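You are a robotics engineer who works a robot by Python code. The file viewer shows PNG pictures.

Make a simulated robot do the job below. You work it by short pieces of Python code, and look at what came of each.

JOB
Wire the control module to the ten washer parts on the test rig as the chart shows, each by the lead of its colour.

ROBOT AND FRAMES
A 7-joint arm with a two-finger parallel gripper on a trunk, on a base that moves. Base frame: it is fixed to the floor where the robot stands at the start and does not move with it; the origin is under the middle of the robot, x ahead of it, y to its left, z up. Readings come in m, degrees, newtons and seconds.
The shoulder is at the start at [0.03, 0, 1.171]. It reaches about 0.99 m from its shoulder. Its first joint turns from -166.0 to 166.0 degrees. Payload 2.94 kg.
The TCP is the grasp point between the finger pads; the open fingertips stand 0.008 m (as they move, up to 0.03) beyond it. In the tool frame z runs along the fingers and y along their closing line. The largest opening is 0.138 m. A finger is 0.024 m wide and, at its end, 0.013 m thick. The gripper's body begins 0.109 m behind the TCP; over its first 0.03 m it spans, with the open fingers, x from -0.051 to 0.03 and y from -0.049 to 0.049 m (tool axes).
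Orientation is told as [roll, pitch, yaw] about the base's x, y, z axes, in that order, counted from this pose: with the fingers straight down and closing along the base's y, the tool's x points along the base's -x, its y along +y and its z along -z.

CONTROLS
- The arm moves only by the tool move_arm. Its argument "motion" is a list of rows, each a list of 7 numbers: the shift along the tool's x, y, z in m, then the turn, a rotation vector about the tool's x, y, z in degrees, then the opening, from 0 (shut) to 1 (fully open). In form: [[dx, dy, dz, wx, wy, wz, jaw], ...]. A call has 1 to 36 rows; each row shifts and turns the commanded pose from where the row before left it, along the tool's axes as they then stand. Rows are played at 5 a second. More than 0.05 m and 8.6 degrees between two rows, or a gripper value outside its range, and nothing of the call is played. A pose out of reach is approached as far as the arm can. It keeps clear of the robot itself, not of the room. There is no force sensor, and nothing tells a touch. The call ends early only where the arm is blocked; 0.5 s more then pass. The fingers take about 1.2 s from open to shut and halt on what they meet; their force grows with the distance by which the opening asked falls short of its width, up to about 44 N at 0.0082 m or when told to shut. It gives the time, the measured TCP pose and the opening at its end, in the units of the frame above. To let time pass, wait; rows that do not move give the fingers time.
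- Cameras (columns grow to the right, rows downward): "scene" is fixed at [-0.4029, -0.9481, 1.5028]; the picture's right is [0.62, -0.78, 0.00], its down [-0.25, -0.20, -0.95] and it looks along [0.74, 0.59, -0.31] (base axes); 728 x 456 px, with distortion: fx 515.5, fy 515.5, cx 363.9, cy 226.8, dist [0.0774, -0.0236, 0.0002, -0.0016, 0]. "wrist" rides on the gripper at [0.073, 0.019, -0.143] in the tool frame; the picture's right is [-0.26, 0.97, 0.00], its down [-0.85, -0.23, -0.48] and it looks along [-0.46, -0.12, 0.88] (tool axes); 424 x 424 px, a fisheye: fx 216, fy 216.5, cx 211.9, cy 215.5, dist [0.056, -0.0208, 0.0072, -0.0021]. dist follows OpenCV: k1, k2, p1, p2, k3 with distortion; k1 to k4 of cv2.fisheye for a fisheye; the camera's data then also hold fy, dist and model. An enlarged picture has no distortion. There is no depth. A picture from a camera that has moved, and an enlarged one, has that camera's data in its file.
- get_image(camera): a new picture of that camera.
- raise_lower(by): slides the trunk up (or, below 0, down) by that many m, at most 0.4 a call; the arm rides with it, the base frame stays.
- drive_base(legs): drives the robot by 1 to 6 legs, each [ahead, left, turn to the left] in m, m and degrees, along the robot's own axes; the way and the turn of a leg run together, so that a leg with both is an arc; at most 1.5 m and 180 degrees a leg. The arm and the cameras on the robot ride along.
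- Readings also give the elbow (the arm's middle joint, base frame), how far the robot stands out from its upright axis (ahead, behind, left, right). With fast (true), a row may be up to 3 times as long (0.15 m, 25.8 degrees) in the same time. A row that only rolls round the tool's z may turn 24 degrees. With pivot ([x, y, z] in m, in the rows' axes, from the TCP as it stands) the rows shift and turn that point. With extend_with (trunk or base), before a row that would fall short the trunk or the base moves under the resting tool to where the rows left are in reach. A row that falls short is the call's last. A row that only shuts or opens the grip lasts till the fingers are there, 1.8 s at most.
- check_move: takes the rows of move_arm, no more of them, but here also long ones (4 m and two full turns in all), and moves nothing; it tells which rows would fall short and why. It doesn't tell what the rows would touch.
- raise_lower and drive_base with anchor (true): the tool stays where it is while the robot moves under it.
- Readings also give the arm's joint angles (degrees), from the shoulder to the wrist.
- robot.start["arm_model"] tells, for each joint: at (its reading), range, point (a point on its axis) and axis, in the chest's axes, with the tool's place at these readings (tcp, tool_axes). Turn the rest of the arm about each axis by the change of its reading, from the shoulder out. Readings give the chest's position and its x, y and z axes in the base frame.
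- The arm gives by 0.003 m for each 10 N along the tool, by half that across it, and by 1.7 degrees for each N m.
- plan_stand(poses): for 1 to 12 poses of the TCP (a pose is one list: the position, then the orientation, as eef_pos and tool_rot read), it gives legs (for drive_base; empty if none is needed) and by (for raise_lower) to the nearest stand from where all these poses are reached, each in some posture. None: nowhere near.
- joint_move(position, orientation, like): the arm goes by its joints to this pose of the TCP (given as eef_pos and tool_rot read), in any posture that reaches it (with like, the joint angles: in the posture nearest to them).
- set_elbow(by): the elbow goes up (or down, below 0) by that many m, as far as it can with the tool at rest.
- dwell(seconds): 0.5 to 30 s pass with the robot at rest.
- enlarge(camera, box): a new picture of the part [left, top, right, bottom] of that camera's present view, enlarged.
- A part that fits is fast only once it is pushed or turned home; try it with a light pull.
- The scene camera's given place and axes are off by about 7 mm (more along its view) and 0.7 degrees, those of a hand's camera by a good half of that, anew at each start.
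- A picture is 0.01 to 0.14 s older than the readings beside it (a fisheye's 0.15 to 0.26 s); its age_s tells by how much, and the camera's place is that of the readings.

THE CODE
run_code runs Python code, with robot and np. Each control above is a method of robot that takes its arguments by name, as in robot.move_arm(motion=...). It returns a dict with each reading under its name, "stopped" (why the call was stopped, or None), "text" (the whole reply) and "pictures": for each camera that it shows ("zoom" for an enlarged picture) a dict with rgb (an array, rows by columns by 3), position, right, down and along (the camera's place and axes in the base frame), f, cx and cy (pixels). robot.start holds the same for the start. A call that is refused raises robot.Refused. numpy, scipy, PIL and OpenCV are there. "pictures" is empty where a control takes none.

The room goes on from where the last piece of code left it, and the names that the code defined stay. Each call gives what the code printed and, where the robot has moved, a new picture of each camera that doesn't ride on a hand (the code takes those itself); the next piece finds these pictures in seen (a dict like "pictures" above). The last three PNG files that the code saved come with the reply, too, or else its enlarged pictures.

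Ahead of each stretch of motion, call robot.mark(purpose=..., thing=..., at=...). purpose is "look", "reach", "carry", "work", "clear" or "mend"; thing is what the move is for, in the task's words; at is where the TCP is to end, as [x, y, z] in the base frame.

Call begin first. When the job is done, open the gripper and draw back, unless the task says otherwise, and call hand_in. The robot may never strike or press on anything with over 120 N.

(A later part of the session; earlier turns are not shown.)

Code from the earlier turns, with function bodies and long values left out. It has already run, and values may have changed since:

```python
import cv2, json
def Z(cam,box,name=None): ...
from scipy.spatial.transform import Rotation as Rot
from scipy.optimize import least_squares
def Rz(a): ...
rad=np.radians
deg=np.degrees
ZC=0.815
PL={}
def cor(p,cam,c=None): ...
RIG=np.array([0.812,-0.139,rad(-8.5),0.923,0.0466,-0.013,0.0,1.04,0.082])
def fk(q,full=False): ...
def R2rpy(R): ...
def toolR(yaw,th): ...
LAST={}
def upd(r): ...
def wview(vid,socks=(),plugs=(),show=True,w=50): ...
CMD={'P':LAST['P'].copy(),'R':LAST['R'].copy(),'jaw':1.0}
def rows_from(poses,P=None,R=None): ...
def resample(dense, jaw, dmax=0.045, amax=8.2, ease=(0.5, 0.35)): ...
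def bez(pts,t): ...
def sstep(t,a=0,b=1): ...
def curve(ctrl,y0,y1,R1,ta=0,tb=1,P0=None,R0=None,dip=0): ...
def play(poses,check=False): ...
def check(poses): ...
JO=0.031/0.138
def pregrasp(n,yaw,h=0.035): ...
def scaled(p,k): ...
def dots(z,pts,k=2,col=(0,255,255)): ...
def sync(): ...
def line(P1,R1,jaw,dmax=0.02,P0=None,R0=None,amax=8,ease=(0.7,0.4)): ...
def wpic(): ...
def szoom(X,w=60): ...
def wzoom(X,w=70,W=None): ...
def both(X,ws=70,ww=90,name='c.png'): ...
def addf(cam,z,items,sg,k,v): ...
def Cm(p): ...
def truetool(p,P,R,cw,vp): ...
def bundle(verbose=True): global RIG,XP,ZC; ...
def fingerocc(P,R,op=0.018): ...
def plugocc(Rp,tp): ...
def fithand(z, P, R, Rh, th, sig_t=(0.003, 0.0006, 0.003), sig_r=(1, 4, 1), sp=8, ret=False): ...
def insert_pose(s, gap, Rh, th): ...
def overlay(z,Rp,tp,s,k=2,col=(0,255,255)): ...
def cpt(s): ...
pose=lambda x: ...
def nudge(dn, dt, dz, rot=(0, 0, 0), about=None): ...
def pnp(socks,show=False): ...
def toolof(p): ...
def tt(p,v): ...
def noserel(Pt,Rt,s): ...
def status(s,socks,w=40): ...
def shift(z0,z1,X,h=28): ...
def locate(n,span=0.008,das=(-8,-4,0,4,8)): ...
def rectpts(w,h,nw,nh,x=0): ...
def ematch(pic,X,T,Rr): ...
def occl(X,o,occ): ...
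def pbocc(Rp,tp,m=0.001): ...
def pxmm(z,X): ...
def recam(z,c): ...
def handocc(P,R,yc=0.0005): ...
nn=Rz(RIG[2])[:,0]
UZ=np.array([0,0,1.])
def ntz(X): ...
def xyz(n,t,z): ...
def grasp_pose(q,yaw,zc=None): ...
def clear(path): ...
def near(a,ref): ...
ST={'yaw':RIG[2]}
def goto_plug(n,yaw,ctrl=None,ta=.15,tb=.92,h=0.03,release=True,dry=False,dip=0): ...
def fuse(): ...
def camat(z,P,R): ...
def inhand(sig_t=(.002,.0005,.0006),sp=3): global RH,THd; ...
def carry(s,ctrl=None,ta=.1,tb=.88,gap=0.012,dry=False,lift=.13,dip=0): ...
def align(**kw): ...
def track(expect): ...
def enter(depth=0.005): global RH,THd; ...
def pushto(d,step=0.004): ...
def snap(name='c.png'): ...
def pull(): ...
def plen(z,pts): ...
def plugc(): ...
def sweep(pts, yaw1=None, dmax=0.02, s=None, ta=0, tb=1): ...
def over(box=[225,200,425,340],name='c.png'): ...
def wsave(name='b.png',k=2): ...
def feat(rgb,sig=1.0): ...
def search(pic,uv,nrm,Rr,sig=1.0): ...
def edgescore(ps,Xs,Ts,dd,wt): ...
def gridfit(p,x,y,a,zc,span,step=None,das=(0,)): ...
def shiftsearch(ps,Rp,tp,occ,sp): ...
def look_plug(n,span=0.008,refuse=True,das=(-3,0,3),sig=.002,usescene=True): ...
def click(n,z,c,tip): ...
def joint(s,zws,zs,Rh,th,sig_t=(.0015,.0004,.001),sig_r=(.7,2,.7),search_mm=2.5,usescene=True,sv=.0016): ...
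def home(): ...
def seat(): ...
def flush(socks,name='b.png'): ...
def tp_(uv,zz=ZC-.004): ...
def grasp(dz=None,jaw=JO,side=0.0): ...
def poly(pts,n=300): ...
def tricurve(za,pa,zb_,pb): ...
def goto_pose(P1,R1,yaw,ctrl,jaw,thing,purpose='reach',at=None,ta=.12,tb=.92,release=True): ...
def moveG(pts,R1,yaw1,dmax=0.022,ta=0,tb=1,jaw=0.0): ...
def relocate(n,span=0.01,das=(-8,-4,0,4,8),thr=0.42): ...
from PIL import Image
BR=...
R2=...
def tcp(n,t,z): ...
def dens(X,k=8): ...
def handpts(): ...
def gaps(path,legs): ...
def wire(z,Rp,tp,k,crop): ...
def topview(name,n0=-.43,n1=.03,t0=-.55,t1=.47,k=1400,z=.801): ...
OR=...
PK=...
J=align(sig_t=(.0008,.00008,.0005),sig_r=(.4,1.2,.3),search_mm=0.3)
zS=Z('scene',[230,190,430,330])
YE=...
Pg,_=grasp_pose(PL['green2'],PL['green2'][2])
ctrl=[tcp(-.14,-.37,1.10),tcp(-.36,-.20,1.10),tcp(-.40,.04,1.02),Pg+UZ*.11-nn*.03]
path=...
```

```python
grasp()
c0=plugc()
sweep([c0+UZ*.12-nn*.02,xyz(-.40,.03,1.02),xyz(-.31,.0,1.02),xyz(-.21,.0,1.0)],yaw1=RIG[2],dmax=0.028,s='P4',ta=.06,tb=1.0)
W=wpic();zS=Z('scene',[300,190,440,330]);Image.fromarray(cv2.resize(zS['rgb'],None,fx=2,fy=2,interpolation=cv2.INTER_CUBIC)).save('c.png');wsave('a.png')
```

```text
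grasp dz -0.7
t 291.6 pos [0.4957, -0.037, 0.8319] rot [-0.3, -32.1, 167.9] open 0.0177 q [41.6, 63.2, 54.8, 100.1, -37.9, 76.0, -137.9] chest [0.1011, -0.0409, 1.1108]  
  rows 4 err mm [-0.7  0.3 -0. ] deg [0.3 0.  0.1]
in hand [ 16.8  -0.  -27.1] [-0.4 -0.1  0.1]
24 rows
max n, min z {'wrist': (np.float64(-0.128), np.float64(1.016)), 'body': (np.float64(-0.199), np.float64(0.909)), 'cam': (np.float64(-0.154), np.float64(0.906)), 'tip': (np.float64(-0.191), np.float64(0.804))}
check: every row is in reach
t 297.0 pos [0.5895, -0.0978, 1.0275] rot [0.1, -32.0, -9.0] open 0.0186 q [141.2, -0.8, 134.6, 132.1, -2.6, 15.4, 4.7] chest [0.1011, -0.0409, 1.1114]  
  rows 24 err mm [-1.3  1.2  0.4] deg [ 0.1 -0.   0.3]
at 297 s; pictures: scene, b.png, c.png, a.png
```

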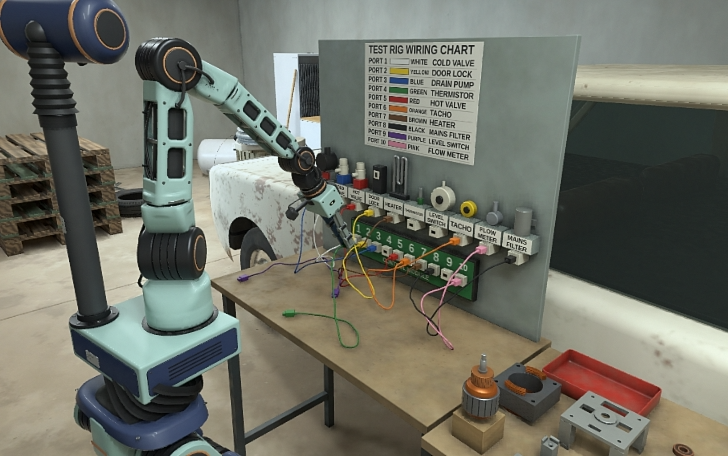

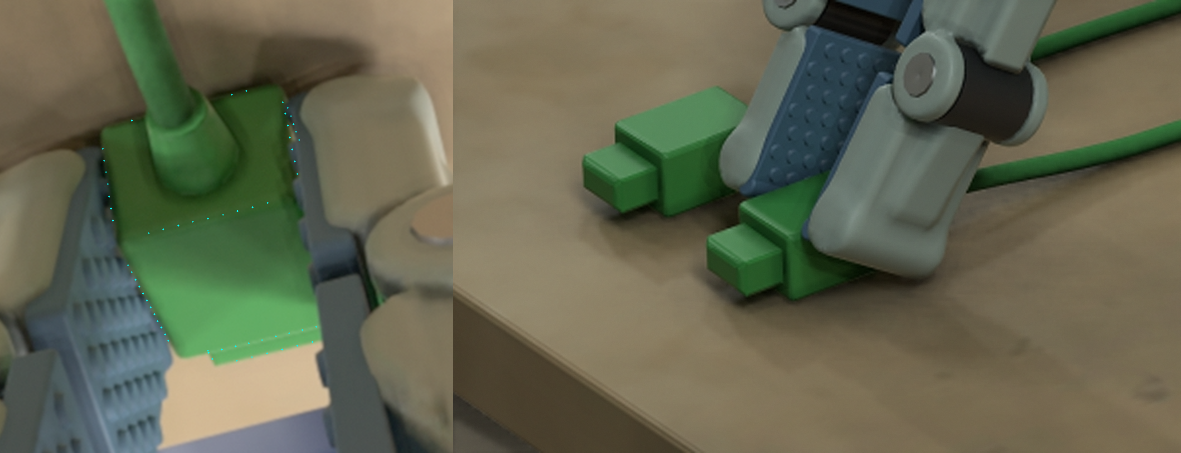

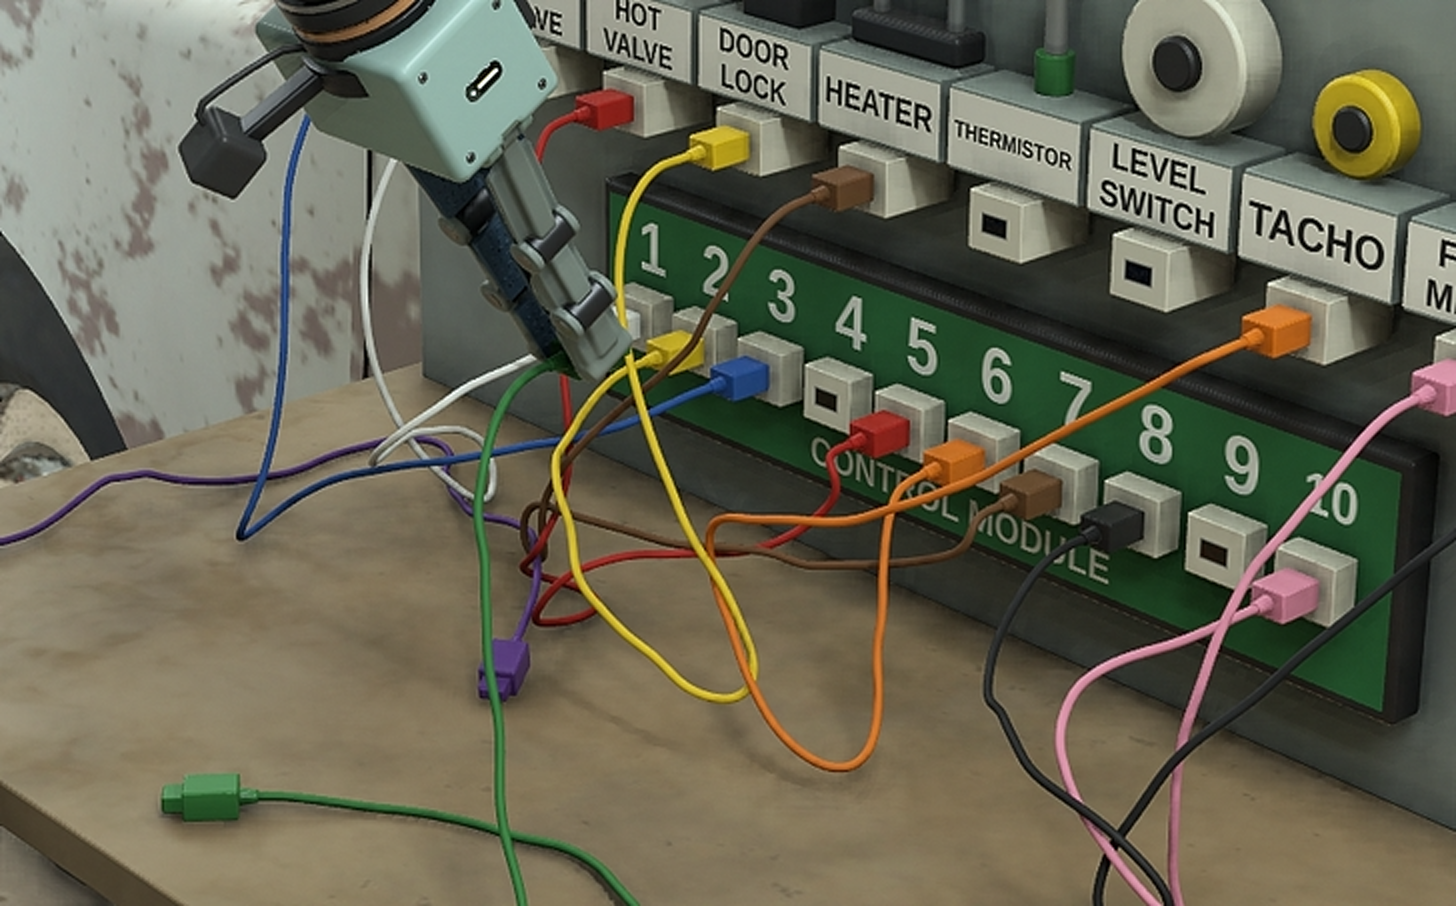

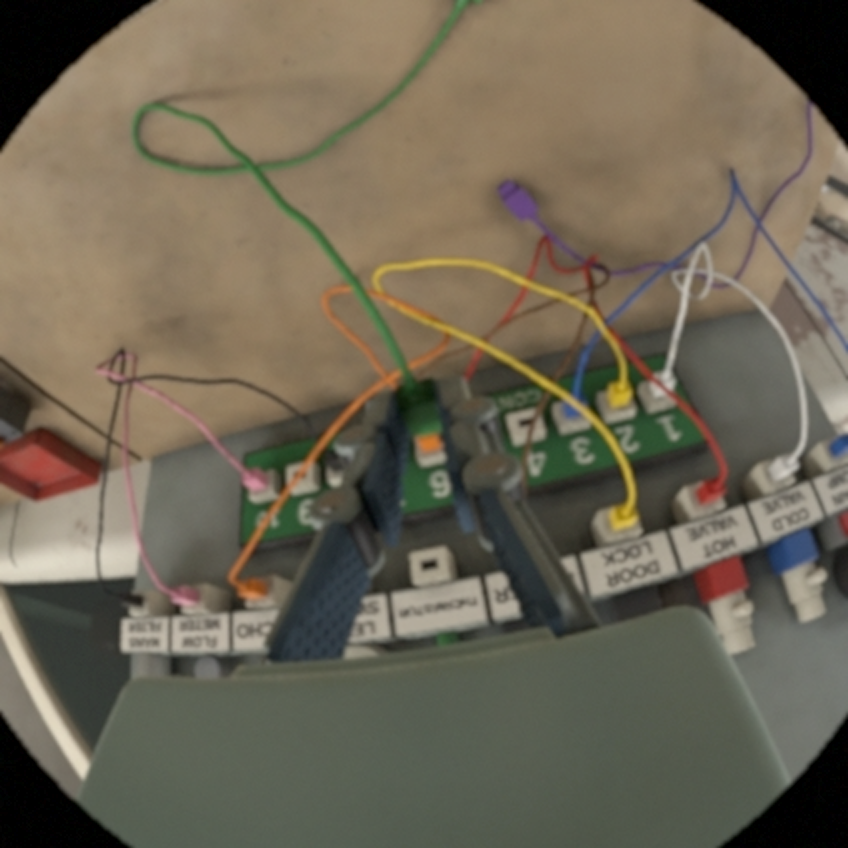

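```python
zSc=cor(zS,'scene')
print('yellow');YE=tricurve(zSc,np.array([(690,156),(650,178),(626,220),(620,290),(630,370),(655,450),(690,530),(720,585),(750,650)])/2,W,np.array([(628,512),(632,490),(622,455),(595,420),(550,385),(490,352),(440,327),(400,306),(377,285)])/2)
print('orange');OR2=tricurve(zSc,np.array([(1200,362),(1120,400),(1040,443),(960,483),(860,518),(780,520),(725,520),(708,550)])/2,W,np.array([(235,575),(260,530),(295,480),(330,430),(365,393),(420,362),(445,345),(442,325)])/2)
ctrl=[tcp(-.15,.0,.985),tcp(-.09,.005,.97),tcp(-.065,.04,.935),tcp(-.056,.072,.908)]
path=carry('P4',ctrl=ctrl,ta=0,tb=.5,dry=True);gaps(path,{'orange':OR2,'yellow':YE,'brown':BR,'redlow':R2})
print({k:v for k,v in LAST.items() if k in('elbow','q')})
```

```text
yellow
[345.  78.] [ 0.7952 -0.0044  1.0231] [-0.04   0.126  1.023] 0.1
[325.  89.] [ 0.7677 -0.0022  1.0185] [-0.068  0.124  1.019] 0.2
[313. 110.] [ 0.7486 -0.0034  1.0028] [-0.086  0.12   1.003] 0.1
[310. 145.] [ 0.7318 -0.0137  0.9749] [-0.101  0.107  0.975] 0.0
[315. 185.] [ 0.7108 -0.0369  0.9469] [-0.118  0.081  0.947] 0.1
[328. 225.] [ 0.6943 -0.0653  0.9202] [-0.13  0.05  0.92] 0.1
[345. 265.] [ 0.6855 -0.0927  0.8914] [-0.134  0.021  0.891] 0.0
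[360. 292.] [ 0.6864 -0.1093  0.8688] [-0.131  0.005  0.869] 0.1
[375. 325.] [ 0.6835 -0.129   0.8439] [-0.13  -0.015  0.844] 0.0
orange
[600. 181.] [ 0.7224 -0.3251  1.0179] [-0.06  -0.202  1.018] 0.0
[560. 200.] [ 0.7125 -0.2948  0.9966] [-0.075 -0.174  0.997] 0.1
[520. 222.] [ 0.7061 -0.2615  0.9713] [-0.087 -0.142  0.971] 0.1
[480. 242.] [ 0.7001 -0.2264  0.9455] [-0.098 -0.108  0.945] 0.1
[430. 259.] [ 0.6903 -0.1822  0.9206] [-0.115 -0.066  0.921] 0.1
[390. 260.] [ 0.6871 -0.1417  0.9094] [-0.125 -0.027  0.909] 0.1
[362. 260.] [ 0.6882 -0.1104  0.9003] [-0.129  0.004  0.9  ] 0.1
[354. 275.] [ 0.6893 -0.1002  0.8825] [-0.129  0.015  0.883] 0.2
9 rows -9 -> -9
max n, min z {'wrist': (np.float64(-0.133), np.float64(1.102)), 'body': (np.float64(-0.052), np.float64(0.995)), 'cam': (np.float64(-0.173), np.float64(0.992)), 'tip': (np.float64(-0.014), np.float64(0.889))}
check: every row is in reach
[-0.197  0.     0.997] {'orange': 103, 'yellow': 101, 'brown': 97, 'redlow': 165}
[-0.168  0.002  0.989] {'orange': 86, 'yellow': 83, 'brown': 73, 'redlow': 137}
[-0.14   0.006  0.979] {'orange': 70, 'yellow': 61, 'brown': 46, 'redlow': 109}
[-0.114  0.014  0.967] {'orange': 56, 'yellow': 41, 'brown': 23, 'redlow': 82}
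[-0.091  0.026  0.953] {'orange': 51, 'yellow': 31, 'brown': 7, 'redlow': 56}
[-0.072  0.042  0.936] {'orange': 57, 'yellow': 23, 'brown': 3, 'redlow': 38}
[-0.055  0.059  0.918] {'orange': 67, 'yellow': 9, 'brown': 4, 'redlow': 27}
[-0.042  0.07   0.908] {'orange': 74, 'yellow': 3, 'brown': 3, 'redlow': 27}
[-0.032  0.072  0.904] {'orange': 78, 'yellow': 7, 'brown': 3, 'redlow': 28}
{'elbow': [0.1681, -0.0402, 1.473]}
at 297 s; pictures: scene
```

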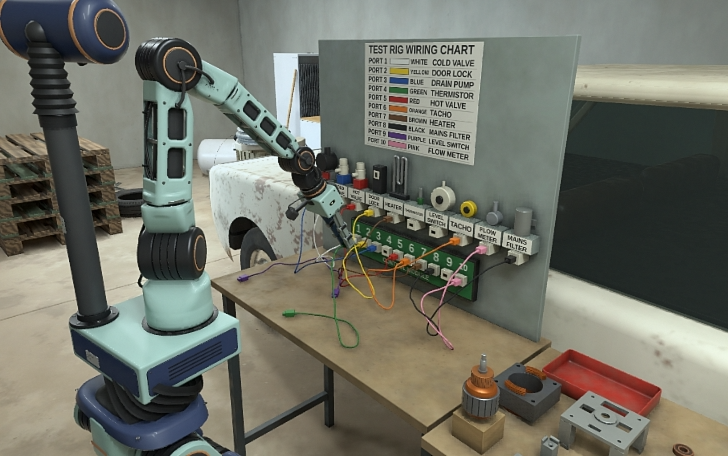

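```python
J=carry('P4',ctrl=ctrl,ta=0,tb=.5);over([270,190,450,360],'a.png');wsave('b.png')
```

```text
9 rows -9 -> -9
max n, min z {'wrist': (np.float64(-0.133), np.float64(1.102)), 'body': (np.float64(-0.052), np.float64(0.995)), 'cam': (np.float64(-0.173), np.float64(0.992)), 'tip': (np.float64(-0.014), np.float64(0.889))}
check: every row is in reach
t 299.2 pos [0.7778, -0.0561, 0.932] rot [0.3, -31.9, -9.6] open 0.0186 q [142.0, -47.2, 127.5, 100.6, 71.4, 28.6, -43.7] chest [0.1002, -0.0403, 1.1114]  
  rows 9 err mm [0.2 0.7 0.6] deg [-0.2  0.1 -0.1]
  scene shift mm [-1.5  -0.25]
P4 nose mm [-15.69   0.79   1.79] ang [-0.1 -0.9  0.2] | v [-0.9  0.1 -3. ] [-0.19 -0.    0.08] | hand [-0.4  0.2  0.1] [-0.1 -0.7  0.3] n [('s', 20), ('s', 25), ('s', 28), ('p', 38), ('q', 16)]
  true-cmd [-3.4  0.6  1.3] in hand [ 16.4   0.2 -27. ]
at 299 s; pictures: scene, c.png, a.png, b.png
```

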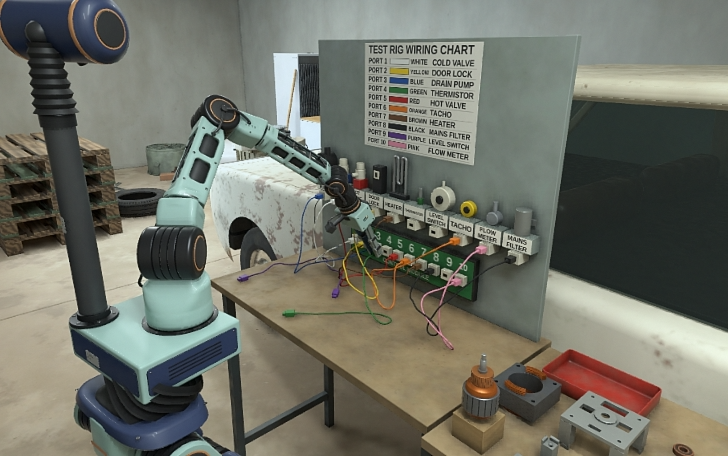

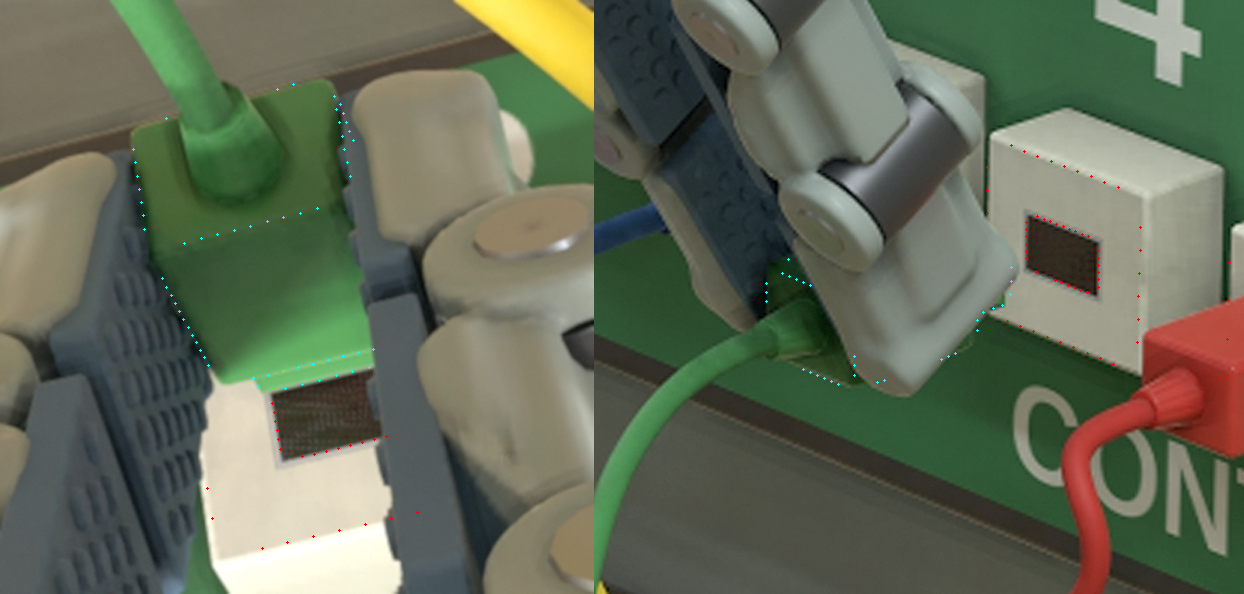

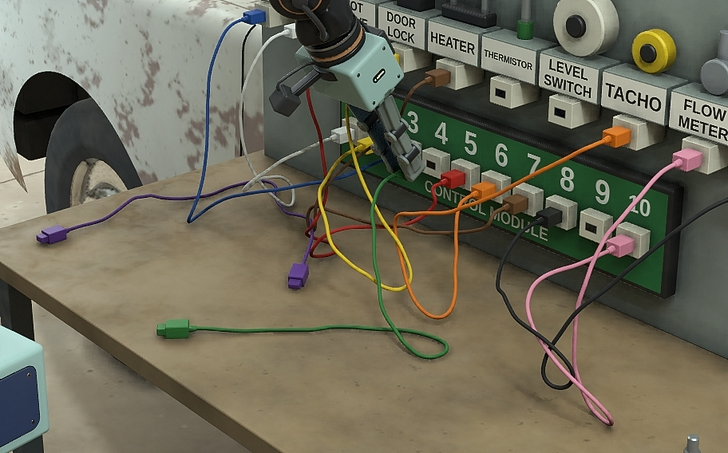

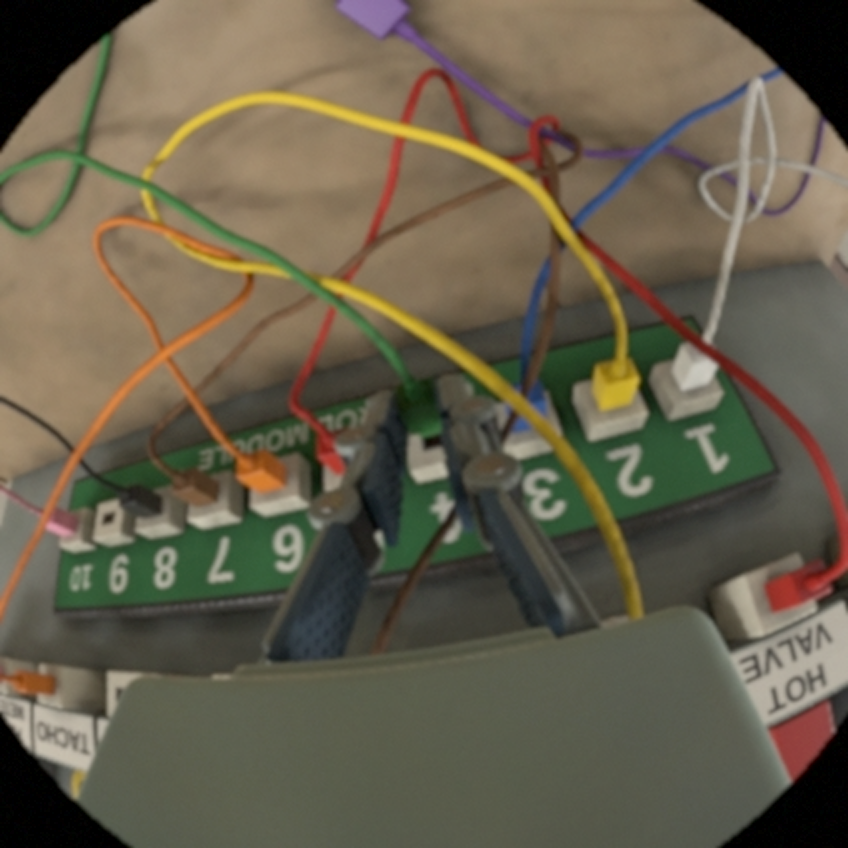

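```python
print(seat());topview('c.png')
```

```text
t 300.7 pos [0.7953, -0.0605, 0.9307] rot [0.5, -31.3, -9.7] open 0.018 q [142.4, -51.7, 124.2, 95.8, 72.8, 33.5, -42.0] chest [0.1, -0.0402, 1.1113]  
  rows 5 err mm [-2.8  0.5  0.8] deg [-0.1  0.2  0.1]
  depth 3.2 mm, height 0.1 mm (match 0.99), commanded 5.0
t 301.7 pos [0.8017, -0.0606, 0.9301] rot [0.5, -30.9, -9.5] open 0.018 q [143.1, -53.0, 123.9, 93.6, 71.8, 35.0, -40.3] chest [0.1002, -0.0402, 1.1108]  
  rows 3 err mm [-6.3  2.   0.2] deg [-0.   0.6  0.3]
  depth 9.8 mm, height 0.5 mm (match 0.99), commanded 15.0
t 302.5 pos [0.8013, -0.0606, 0.9296] rot [0.5, -31.9, -9.7] open 0.018 q [141.2, -54.0, 121.5, 95.2, 76.5, 35.3, -43.5] chest [0.1017, -0.0405, 1.1113]  
  rows 2 err mm [ 2.2  0.5 -0.3] deg [-0.2 -0.4  0.1]
  depth 9.3 mm, height -0.3 mm (match 0.99), commanded 6.0
  holds
True
at 303 s; pictures: scene, b.png, c.png
```

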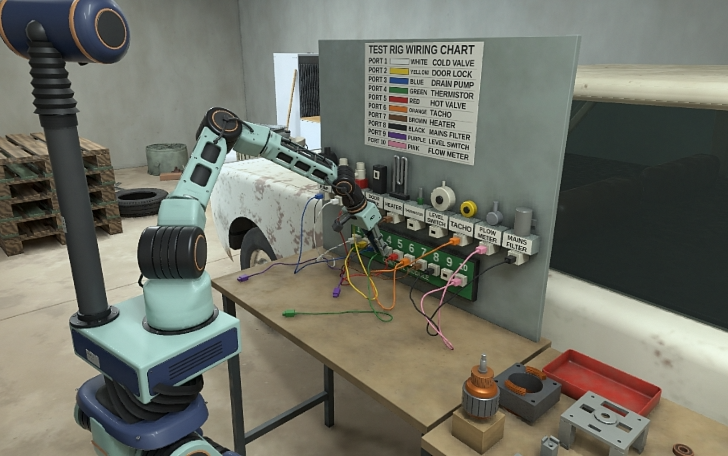

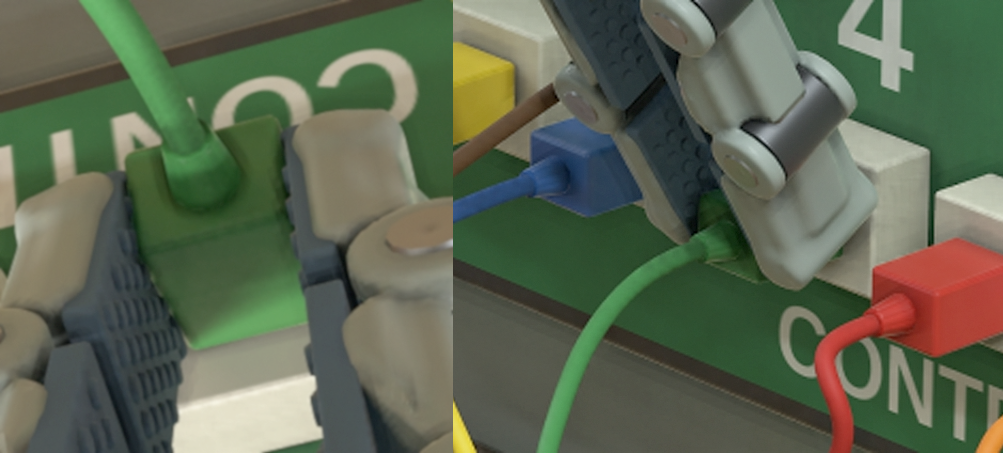

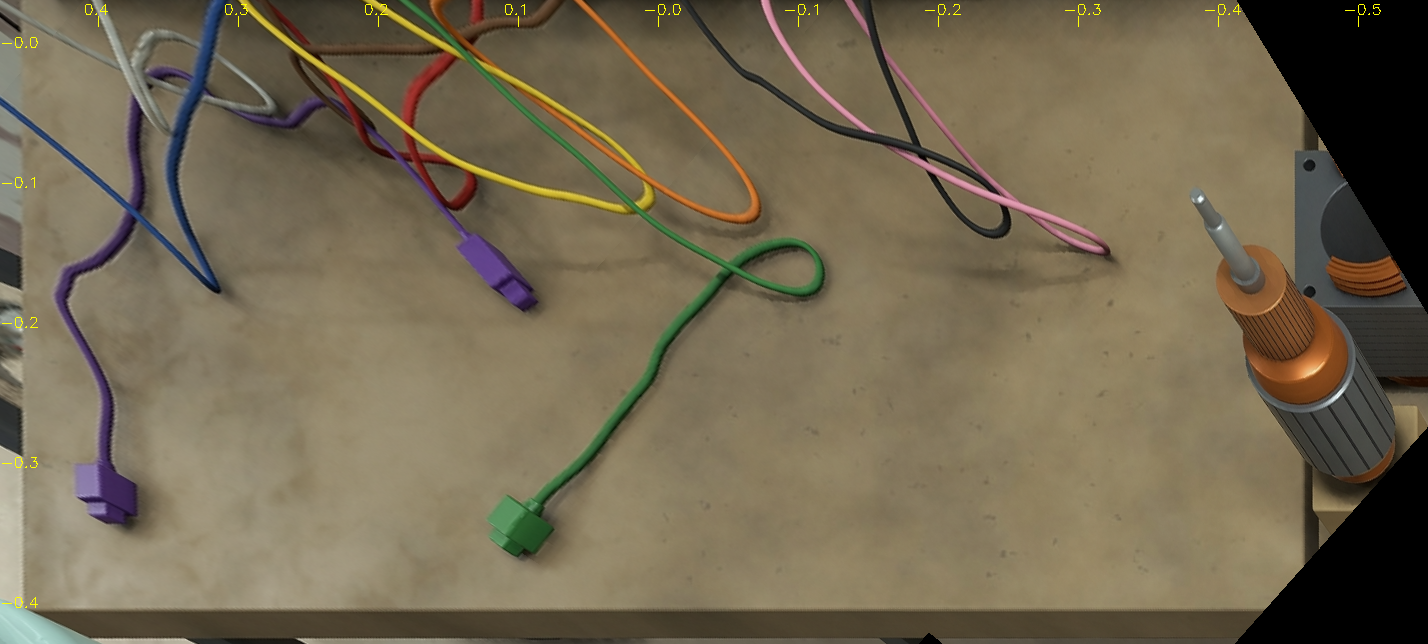

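```python
PL['green1']=np.r_[xyz(-.35,.088,0)[:2],RIG[2]+rad(140)];relocate('green1',0.012,(-16,-12,-8,-4,0,4,8,12,16));print(np.round(ntz(np.r_[PL['green1'][:2],ZC]),3),deg(PL['green1'][2]))
Pg,_=grasp_pose(PL['green1'],PL['green1'][2])
ctrl=[tcp(-.06,.02,.965),tcp(-.16,-.03,1.01),tcp(-.33,.03,1.02),Pg+UZ*.12-nn*.03]
path=goto_plug('green1',near(PL['green1'][2],rad(140)),ctrl=ctrl,ta=.25,dry=True);gaps(path,{'orange':OR2,'yellow':YE,'brown':BR});print(LAST['elbow'])
```

```text
green1 moved mm [0.6 1.9] deg 2.0 score 0.66
[-0.35   0.09   0.806] 132.71244203447898
26 rows
max n, min z {'wrist': (np.float64(-0.11), np.float64(1.033)), 'body': (np.float64(-0.03), np.float64(0.926)), 'cam': (np.float64(-0.15), np.float64(0.923)), 'tip': (np.float64(0.008), np.float64(0.821))}
check: would fall short: row 26 (row 26: joint 1, 3, 7 at its end (1 is at the shoulder); short by 0.013 m and 1.0 degrees; another posture of the arm reaches the last pose; with extend_with the robot looks for a place from which the rows are in reach)
[-0.011  0.071  0.903] {'orange': 93, 'yellow': 7, 'brown': 3}
[-0.015  0.071  0.91 ] {'orange': 94, 'yellow': 10, 'brown': 2}
[-0.023  0.071  0.921] {'orange': 96, 'yellow': 12, 'brown': 5}
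[-0.037  0.056  0.935] {'orange': 89, 'yellow': 26, 'brown': 4}
[-0.061  0.038  0.951] {'orange': 73, 'yellow': 38, 'brown': 2}
[-0.091  0.026  0.965] {'orange': 62, 'yellow': 38, 'brown': 2}
[-0.115  0.02   0.973] {'orange': 63, 'yellow': 42, 'brown': 18}
[-0.134  0.02   0.978] {'orange': 69, 'yellow': 53, 'brown': 35}
[-0.153  0.02   0.982] {'orange': 77, 'yellow': 61, 'brown': 46}
[-0.174  0.022  0.985] {'orange': 87, 'yellow': 67, 'brown': 63}
[-0.194  0.025  0.986] {'orange': 99, 'yellow': 78, 'brown': 82}
[-0.215  0.029  0.986] {'orange': 111, 'yellow': 92, 'brown': 102}
[-0.235  0.033  0.985] {'orange': 123, 'yellow': 109, 'brown': 120}
[-0.254  0.039  0.982] {'orange': 135, 'yellow': 122, 'brown': 135}
[-0.273  0.044  0.977] {'orange': 147, 'yellow': 134, 'brown': 149}
[-0.29   0.05   0.971] {'orange': 159, 'yellow': 147, 'brown': 162}
[-0.305  0.057  0.963] {'orange': 170, 'yellow': 158, 'brown': 175}
[-0.319  0.063  0.954] {'orange': 181, 'yellow': 168, 'brown': 187}
[-0.331  0.068  0.943] {'orange': 185, 'yellow': 174, 'brown': 192}
[-0.34   0.073  0.931] {'orange': 185, 'yellow': 173, 'brown': 188}
[-0.347  0.078  0.917] {'orange': 178, 'yellow': 169, 'brown': 177}
[-0.352  0.081  0.903] {'orange': 156, 'yellow': 155, 'brown': 166}
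[-0.354  0.083  0.887] {'orange': 133, 'yellow': 140, 'brown': 150}
[-0.353  0.084  0.87 ] {'orange': 110, 'yellow': 118, 'brown': 132}
[-0.347  0.086  0.847] {'orange': 96, 'yellow': 102, 'brown': 121}
[-0.343  0.085  0.836] {'orange': 87, 'yellow': 94, 'brown': 114}
[0.3834, 0.1258, 1.3084]
at 303 s; pictures: scene, b.png
```

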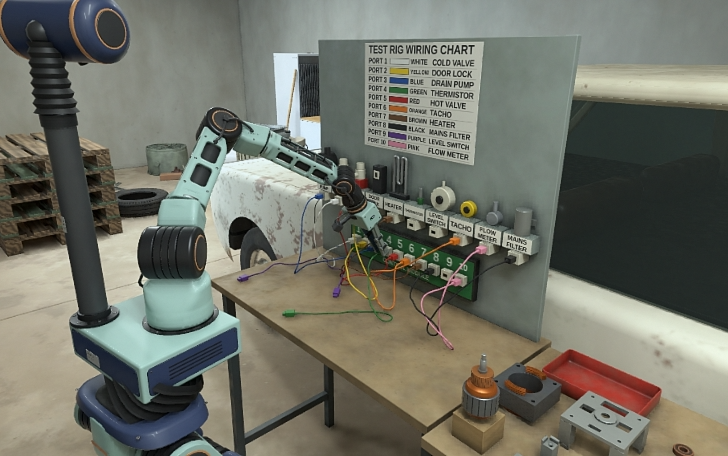

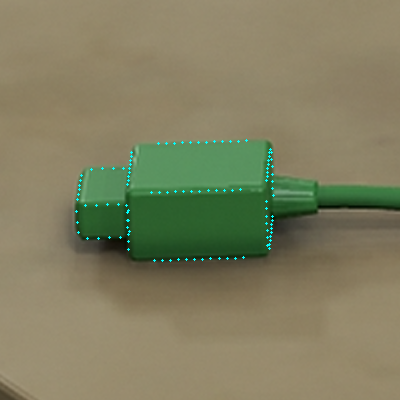

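```python
print(LAST['chest axes'],LAST['chest position'])
CH=np.array(LAST['chest position']);CA=np.array(LAST['chest axes']).T
def fkw(q):
    P,R,J,pt=fk(np.array(q,float),True);return CH+CA@P,CA@R,CH+pt@CA.T
q0=np.array(LAST['joint angles']);print(fkw(q0)[0],LAST['P'],fkw(q0)[2][3])
LO=np.array([-164,-84,-147,2,-164,-115,-172.]);HI=np.array([164,118,147,147,164,115,172.])
def ikn(P,R,q,w=1e-4):
    q=np.array(q,float)
    def f(x): p,r,_=fkw(x);return np.r_[(p-P)*100,Rot.from_matrix(r@R.T).as_rotvec()*30,(x-q)*w*30]
    s=least_squares(f,np.clip(q,LO+1,HI-1),bounds=(LO,HI));return s.x,np.linalg.norm(s.fun[:6])
Pg,Rg=grasp_pose(PL['green1'],PL['green1'][2]);yg=PL['green1'][2]
Pb=Pg+UZ*.10-Rz(yg)[:,0]*.015
qb,e=ikn(Pb,Rg,[10,30,10,100,10,60,-140]);print(np.round(qb),e)
Ra=CMD['R'];Pa_=tcp(-.21,.01,1.0)
q=q0.copy()
for P in [CMD['P'],tcp(-.06,.04,.95),tcp(-.11,.02,.975),tcp(-.16,.015,.99),Pa_]:
    q,e=ikn(P,Ra,q);print(np.round(q),round(e,3))
for qa in(q,np.array([141.2,-0.8,134.6,132.1,-2.6,15.4,4.7])):
  for s in np.linspace(0,1,11):
    P,R,pt=fkw(qa+(qb-qa)*s);print(round(s,1),'tcp',np.round(ntz(P),3),'cam',np.round(ntz(P+R@[.073,.019,-.143]),3),'wrist',np.round(ntz(pt[5]),3),'elbow',np.round(pt[3],2))
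```

```text
[[1.0, -0.0001, -0.0009], [0.0001, 1.0, 0.0002], [0.0009, -0.0002, 1.0]] [0.1017, -0.0405, 1.1113]
[ 0.8007 -0.0602  0.9297] [ 0.8013 -0.0606  0.9296] [0.3852 0.1259 1.3083]
[  18.   32.   11.  106.   15.   68. -149.] 0.0003802793639860573
[141. -54. 121.  95.  76.  36. -43.] 0.0
[136. -44. 116. 106.  73.  36. -48.] 0.001
[130. -36. 110. 115.  70.  34. -51.] 0.001
[119. -30. 100. 124.  66.  32. -51.] 0.001
[104. -28.  85. 132.  65.  32. -53.] 0.001
0.0 tcp [-0.227  0.01   1.027] cam [-0.364  0.029  1.111] wrist [-0.369  0.008  1.259] elbow [0.2  0.11 1.43]
0.1 tcp [-0.225  0.042  1.064] cam [-0.365  0.025  1.143] wrist [-0.37   0.005  1.291] elbow [0.18 0.08 1.45]
0.2 tcp [-0.229  0.065  1.091] cam [-0.362  0.014  1.166] wrist [-0.368 -0.004  1.315] elbow [0.16 0.05 1.46]
0.3 tcp [-0.235  0.079  1.107] cam [-0.355 -0.001  1.18 ] wrist [-0.36  -0.017  1.328] elbow [0.15 0.01 1.47]
0.4 tcp [-0.242  0.087  1.11 ] cam [-0.341 -0.018  1.183] wrist [-0.347 -0.032  1.331] elbow [ 0.16 -0.03  1.47]
0.5 tcp [-0.25   0.092  1.101] cam [-0.323 -0.033  1.175] wrist [-0.328 -0.044  1.323] elbow [ 0.17 -0.06  1.47]
0.6 tcp [-0.259  0.093  1.08 ] cam [-0.301 -0.043  1.157] wrist [-0.304 -0.052  1.306] elbow [ 0.2  -0.09  1.46]
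0.7 tcp [-0.27   0.093  1.05 ] cam [-0.279 -0.048  1.13 ] wrist [-0.279 -0.054  1.279] elbow [ 0.23 -0.11  1.45]
0.8 tcp [-0.285  0.09   1.013] cam [-0.257 -0.046  1.096] wrist [-0.253 -0.048  1.245] elbow [ 0.27 -0.12  1.44]
0.9 tcp [-0.303  0.083  0.972] cam [-0.24  -0.04   1.057] wrist [-0.23  -0.036  1.206] elbow [ 0.3  -0.12  1.42]
1.0 tcp [-0.324  0.071  0.933] cam [-0.228 -0.029  1.015] wrist [-0.211 -0.018  1.163] elbow [ 0.34 -0.1   1.4 ]
0.0 tcp [-0.228  0.001  1.028] cam [-0.365  0.019  1.11 ] wrist [-0.371 -0.     1.258] elbow [ 0.17 -0.04  1.47]
0.1 tcp [-0.227  0.006  1.049] cam [-0.366  0.001  1.133] wrist [-0.367 -0.008  1.282] elbow [ 0.16 -0.06  1.47]
0.2 tcp [-0.23   0.012  1.062] cam [-0.363 -0.018  1.149] wrist [-0.36  -0.019  1.299] elbow [ 0.15 -0.08  1.47]
0.3 tcp [-0.234  0.018  1.065] cam [-0.355 -0.037  1.157] wrist [-0.35  -0.032  1.307] elbow [ 0.15 -0.1   1.47]
0.4 tcp [-0.241  0.026  1.059] cam [-0.343 -0.054  1.156] wrist [-0.334 -0.044  1.305] elbow [ 0.16 -0.12  1.46]
0.5 tcp [-0.249  0.035  1.045] cam [-0.325 -0.067  1.145] wrist [-0.314 -0.054  1.294] elbow [ 0.18 -0.14  1.46]
0.6 tcp [-0.261  0.045  1.025] cam [-0.304 -0.073  1.126] wrist [-0.292 -0.058  1.274] elbow [ 0.21 -0.15  1.45]
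0.7 tcp [-0.274  0.055  1.   ] cam [-0.282 -0.072  1.101] wrist [-0.268 -0.056  1.249] elbow [ 0.24 -0.15  1.44]
0.8 tcp [-0.291  0.063  0.975] cam [-0.26  -0.064  1.071] wrist [-0.246 -0.049  1.219] elbow [ 0.28 -0.15  1.42]
0.9 tcp [-0.308  0.068  0.952] cam [-0.242 -0.049  1.042] wrist [-0.227 -0.036  1.19 ] elbow [ 0.31 -0.13  1.41]
1.0 tcp [-0.324  0.071  0.933] cam [-0.228 -0.029  1.015] wrist [-0.211 -0.018  1.163] elbow [ 0.34 -0.1   1.4 ]
at 303 s; pictures: none, as the robot has not moved
```

```python
P0,R0=CMD['P'],CMD['R'];Pr=P0-R0[:,2]*.022
dense=curve([tcp(-.055,.025,.955),tcp(-.12,.005,.985),Pa_],ST['yaw'],ST['yaw'],R0,P0=Pr)
path=[(P0,R0,JO),(P0-R0[:,2]*.008,R0,JO),(Pr,R0,JO)]+resample(dense,JO,0.035,8.2,ease=(.7,.7));r=check(path);assert 'every row' in r['text']
robot.mark(purpose="clear",thing=ST['thing'],at=Pa_.tolist());play(path)
robot.mark(purpose="reach",thing="green lead's plug",at=Pg.tolist())
r=upd(robot.joint_move(position=Pb.tolist(),orientation=list(map(float,R2rpy(Rg))),like=np.round(qb,1).tolist()));print(r['text'][:400])
CMD['P'],CMD['R']=Pb.copy(),Rg.copy();ST['yaw']=yg;print(LAST['P']-Pb)
assert np.linalg.norm(LAST['P']-Pb)<.006
goto_plug('green1',yg,ctrl=[],ta=0,tb=1,release=False)
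look_plug('green1');flush(['P4'],'b.png')
```

```text
check: every row is in reach
t 305.4 pos [0.5917, -0.0892, 1.0267] rot [0.5, -31.7, -9.7] open 0.0308 q [102.7, -25.3, 85.6, 131.7, 61.8, 29.8, -50.8] chest [0.1013, -0.0402, 1.1106]  
  rows 11 err mm [-0.6 -0.1 -0.3] deg [-0.1 -0.2  0.1]
t 309.3 pos [0.5058, -0.0132, 0.9325] rot [0.0, -32.0, 132.3] open 0.0308 q [20.4, 32.5, 13.7, 106.0, 13.8, 68.1, -147.8] chest [0.1011, -0.0404, 1.1109]  
time: 309.3
eef_pos: [0.5058, -0.0132, 0.9325]
tool_rot: [0.0, -32.0, 132.3]
opening: 0.0308
joint angles: [20.4, 32.5, 13.7, 106.0, 13.8, 68.1, -147.8]
elbow: [0.3414, -0.1105, 1.3995]
trunk travel left (down, up): [-0.331, 0.123]
robot x, y, heading: [0.1016, -0.0403, -0.1]
stands out: [0.557, 0.283, 0.283, 0.283]
chest position: [0.1011, -0.0404, 1.1109]
chest axes: [[1.0, 0.0, 0.0], [0.0, 1.0,
[-0.0002  0.0001 -0.0001]
3 rows
max n, min z {'wrist': (np.float64(-0.153), np.float64(1.033)), 'body': (np.float64(-0.208), np.float64(0.926)), 'cam': (np.float64(-0.191), np.float64(0.923)), 'tip': (np.float64(-0.31), np.float64(0.821))}
check: every row is in reach
t 310.4 pos [0.501, -0.0081, 0.8627] rot [0.2, -32.1, 132.9] open 0.0308 q [18.8, 40.0, 12.3, 107.7, 13.9, 59.2, -150.3] chest [0.1011, -0.0402, 1.1107]  
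  rows 3 err mm [ 0.1 -0.3  0.1] deg [-0.   0.2  0.3]
fuse: cmd [-0.1  0.5  0.3] read [-0.   0.2  0.4] pic [ 0.2 -0.7 -0.7]
green1 wrist - scene mm [-2.6 -1.5] deg -1.2 score 0.56
  free-height fit: offset mm [ 0.  -1.8 -2.6] yaw 131.8
P4 green n offset mm [-0.34 -0.   -0.05]
at 310 s; pictures: scene, c.png, b.png
```

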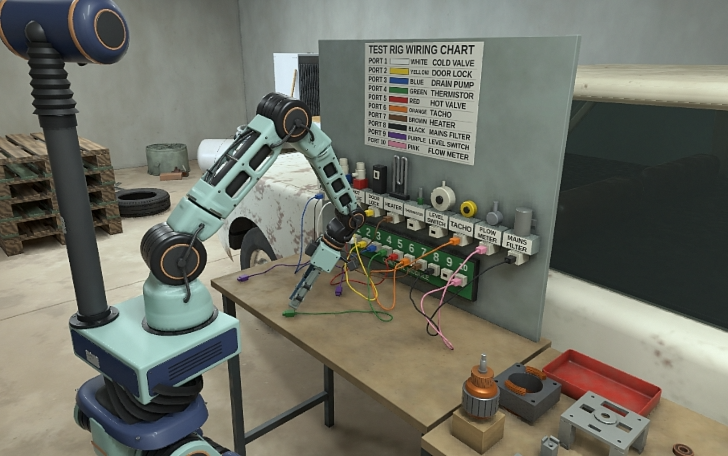

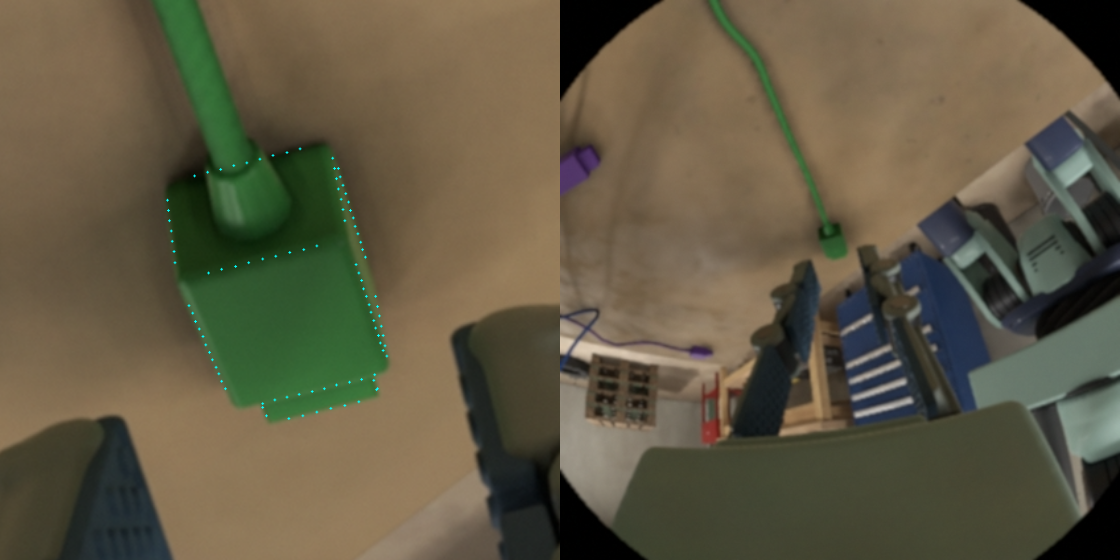

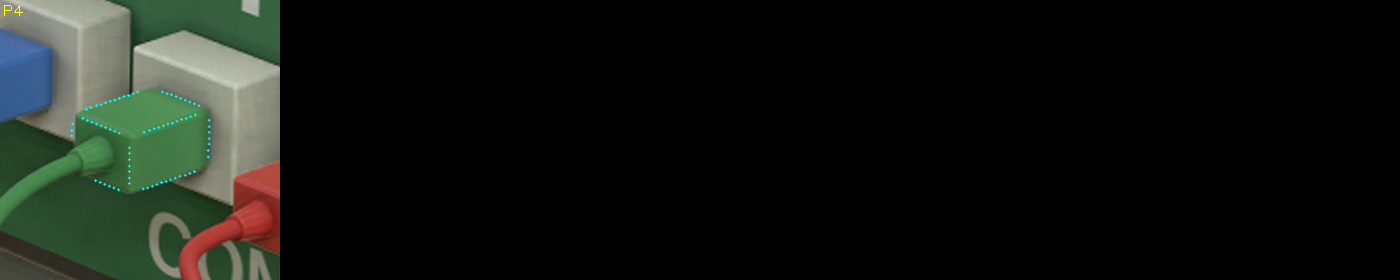

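```python
grasp()
def qsim(path):
    global CH
    q=np.array(LAST['joint angles'],float);CH=np.array(LAST['chest position']);out=[]
    for P,R,_ in path: q,e=ikn(P,R,q);out.append(q)
    for x in out[::3]+[out[-1]]: print(np.round(x))
ctrl=[CMD['P']+UZ*.13,tcp(-.25,.03,1.0),tcp(-.15,-.04,1.035),tcp(-.09,-.042,1.028)]
path=carry('U6',ctrl=ctrl,ta=.06,tb=.86,dry=True);qsim(path);gaps(path[::2],{'orange':OR2,'yellow':YE,'brown':BR})
```

```text
grasp dz -1.4
t 312.0 pos [0.4978, -0.0017, 0.832] rot [0.3, -31.8, 131.7] open 0.0181 q [18.5, 43.2, 12.5, 108.7, 14.3, 54.4, -150.1] chest [0.1011, -0.0402, 1.1107]  
  rows 4 err mm [0.4 0.3 0.8] deg [-0.3  0.1  0. ]
in hand [ 17.8   0.2 -26. ] [-0.2  0.5 -0. ]
22 rows 132 -> -9
max n, min z {'wrist': (np.float64(-0.147), np.float64(1.015)), 'body': (np.float64(-0.065), np.float64(0.907)), 'cam': (np.float64(-0.185), np.float64(0.904)), 'tip': (np.float64(-0.025), np.float64(0.802))}
check: every row is in reach
[  19.   42.   13.  109.   14.   56. -150.]
[  23.   31.   11.  112.   22.   60. -142.]
[  27.   23.    8.  114.   31.   60. -130.]
[  28.   17.    5.  114.   38.   56. -114.]
[ 26.  14.   2. 113.  41.  48. -95.]
[ 19.  14.  -2. 112.  39.  36. -69.]
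[  3.  16. -14. 108.  24.  26. -30.]
[ -2.  23. -18.  99.  20.  28. -19.]
[ -2.  23. -18.  99.  20.  28. -19.]
[-0.348  0.091  0.818] {'orange': 83, 'yellow': 92, 'brown': 115}
[-0.339  0.088  0.87 ] {'orange': 114, 'yellow': 119, 'brown': 133}
[-0.318  0.079  0.912] {'orange': 153, 'yellow': 142, 'brown': 151}
[-0.291  0.065  0.947] {'orange': 151, 'yellow': 137, 'brown': 156}
[-0.258  0.047  0.974] {'orange': 130, 'yellow': 118, 'brown': 134}
[-0.222  0.027  0.995] {'orange': 116, 'yellow': 107, 'brown': 110}
[-0.186  0.008  1.01 ] {'orange': 107, 'yellow': 98, 'brown': 87}
[-0.15 -0.01  1.02] {'orange': 102, 'yellow': 106, 'brown': 69}
[-0.117 -0.025  1.025] {'orange': 94, 'yellow': 114, 'brown': 65}
[-0.088 -0.036  1.027] {'orange': 89, 'yellow': 121, 'brown': 60}
[-0.053 -0.042  1.025] {'orange': 90, 'yellow': 134, 'brown': 62}
at 312 s; pictures: scene, b.png
```

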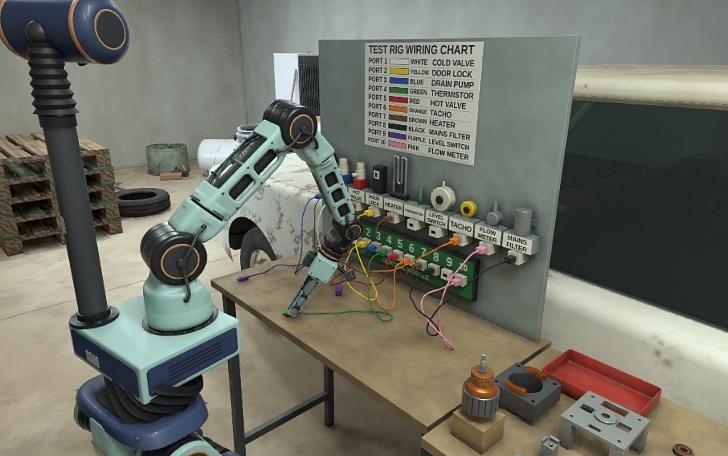

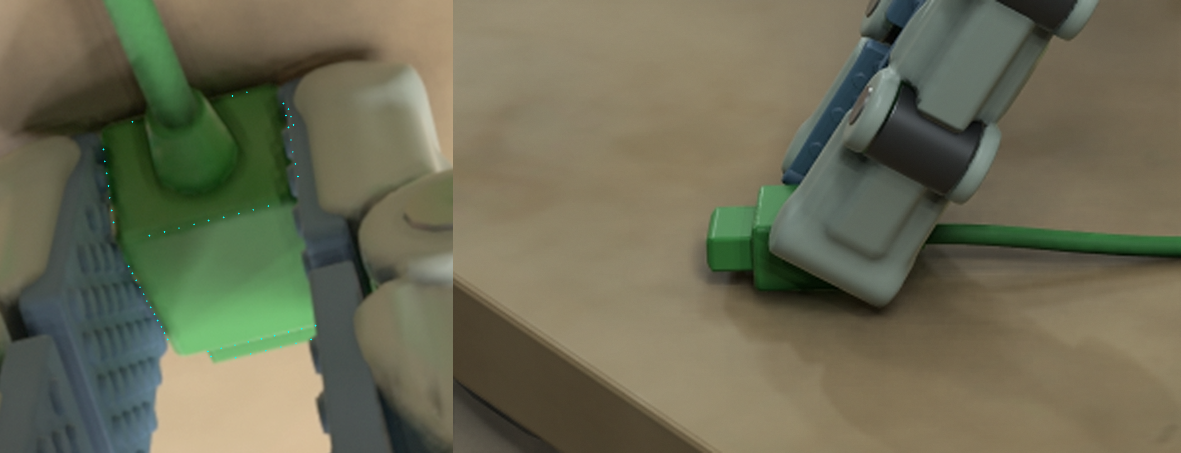

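```python
J=carry('U6',ctrl=ctrl,ta=.06,tb=.86);over([270,190,450,360],'a.png')
```

```text
22 rows 132 -> -9
max n, min z {'wrist': (np.float64(-0.147), np.float64(1.015)), 'body': (np.float64(-0.065), np.float64(0.907)), 'cam': (np.float64(-0.185), np.float64(0.904)), 'tip': (np.float64(-0.025), np.float64(0.802))}
check: every row is in reach
t 316.9 pos [0.7482, -0.1689, 1.0515] rot [0.5, -32.8, -9.6] open 0.0181 q [1.0, 22.4, -14.6, 99.4, 17.2, 26.9, -16.4] chest [0.1011, -0.0402, 1.1107]  
  rows 22 err mm [ 0.3 -1.4  1.5] deg [ 0.1 -0.3 -0.1]
  scene shift mm [-0.25  0.  ]
U6 nose mm [-13.37  -0.37   1.74] ang [ 0.3 -0.7  0. ] | v [-0.4 -0.1 -1.6] [-0.05  0.12  0.05] | hand [-0.1  0.2 -0. ] [ 0.1 -0.3  0.2] n [('s', 19), ('s', 42), ('s', 17), ('p', 34), ('q', 15)]
  true-cmd [-1.5 -0.6  1.4] in hand [ 17.7   0.4 -26. ]
at 317 s; pictures: scene, c.png, a.png
```

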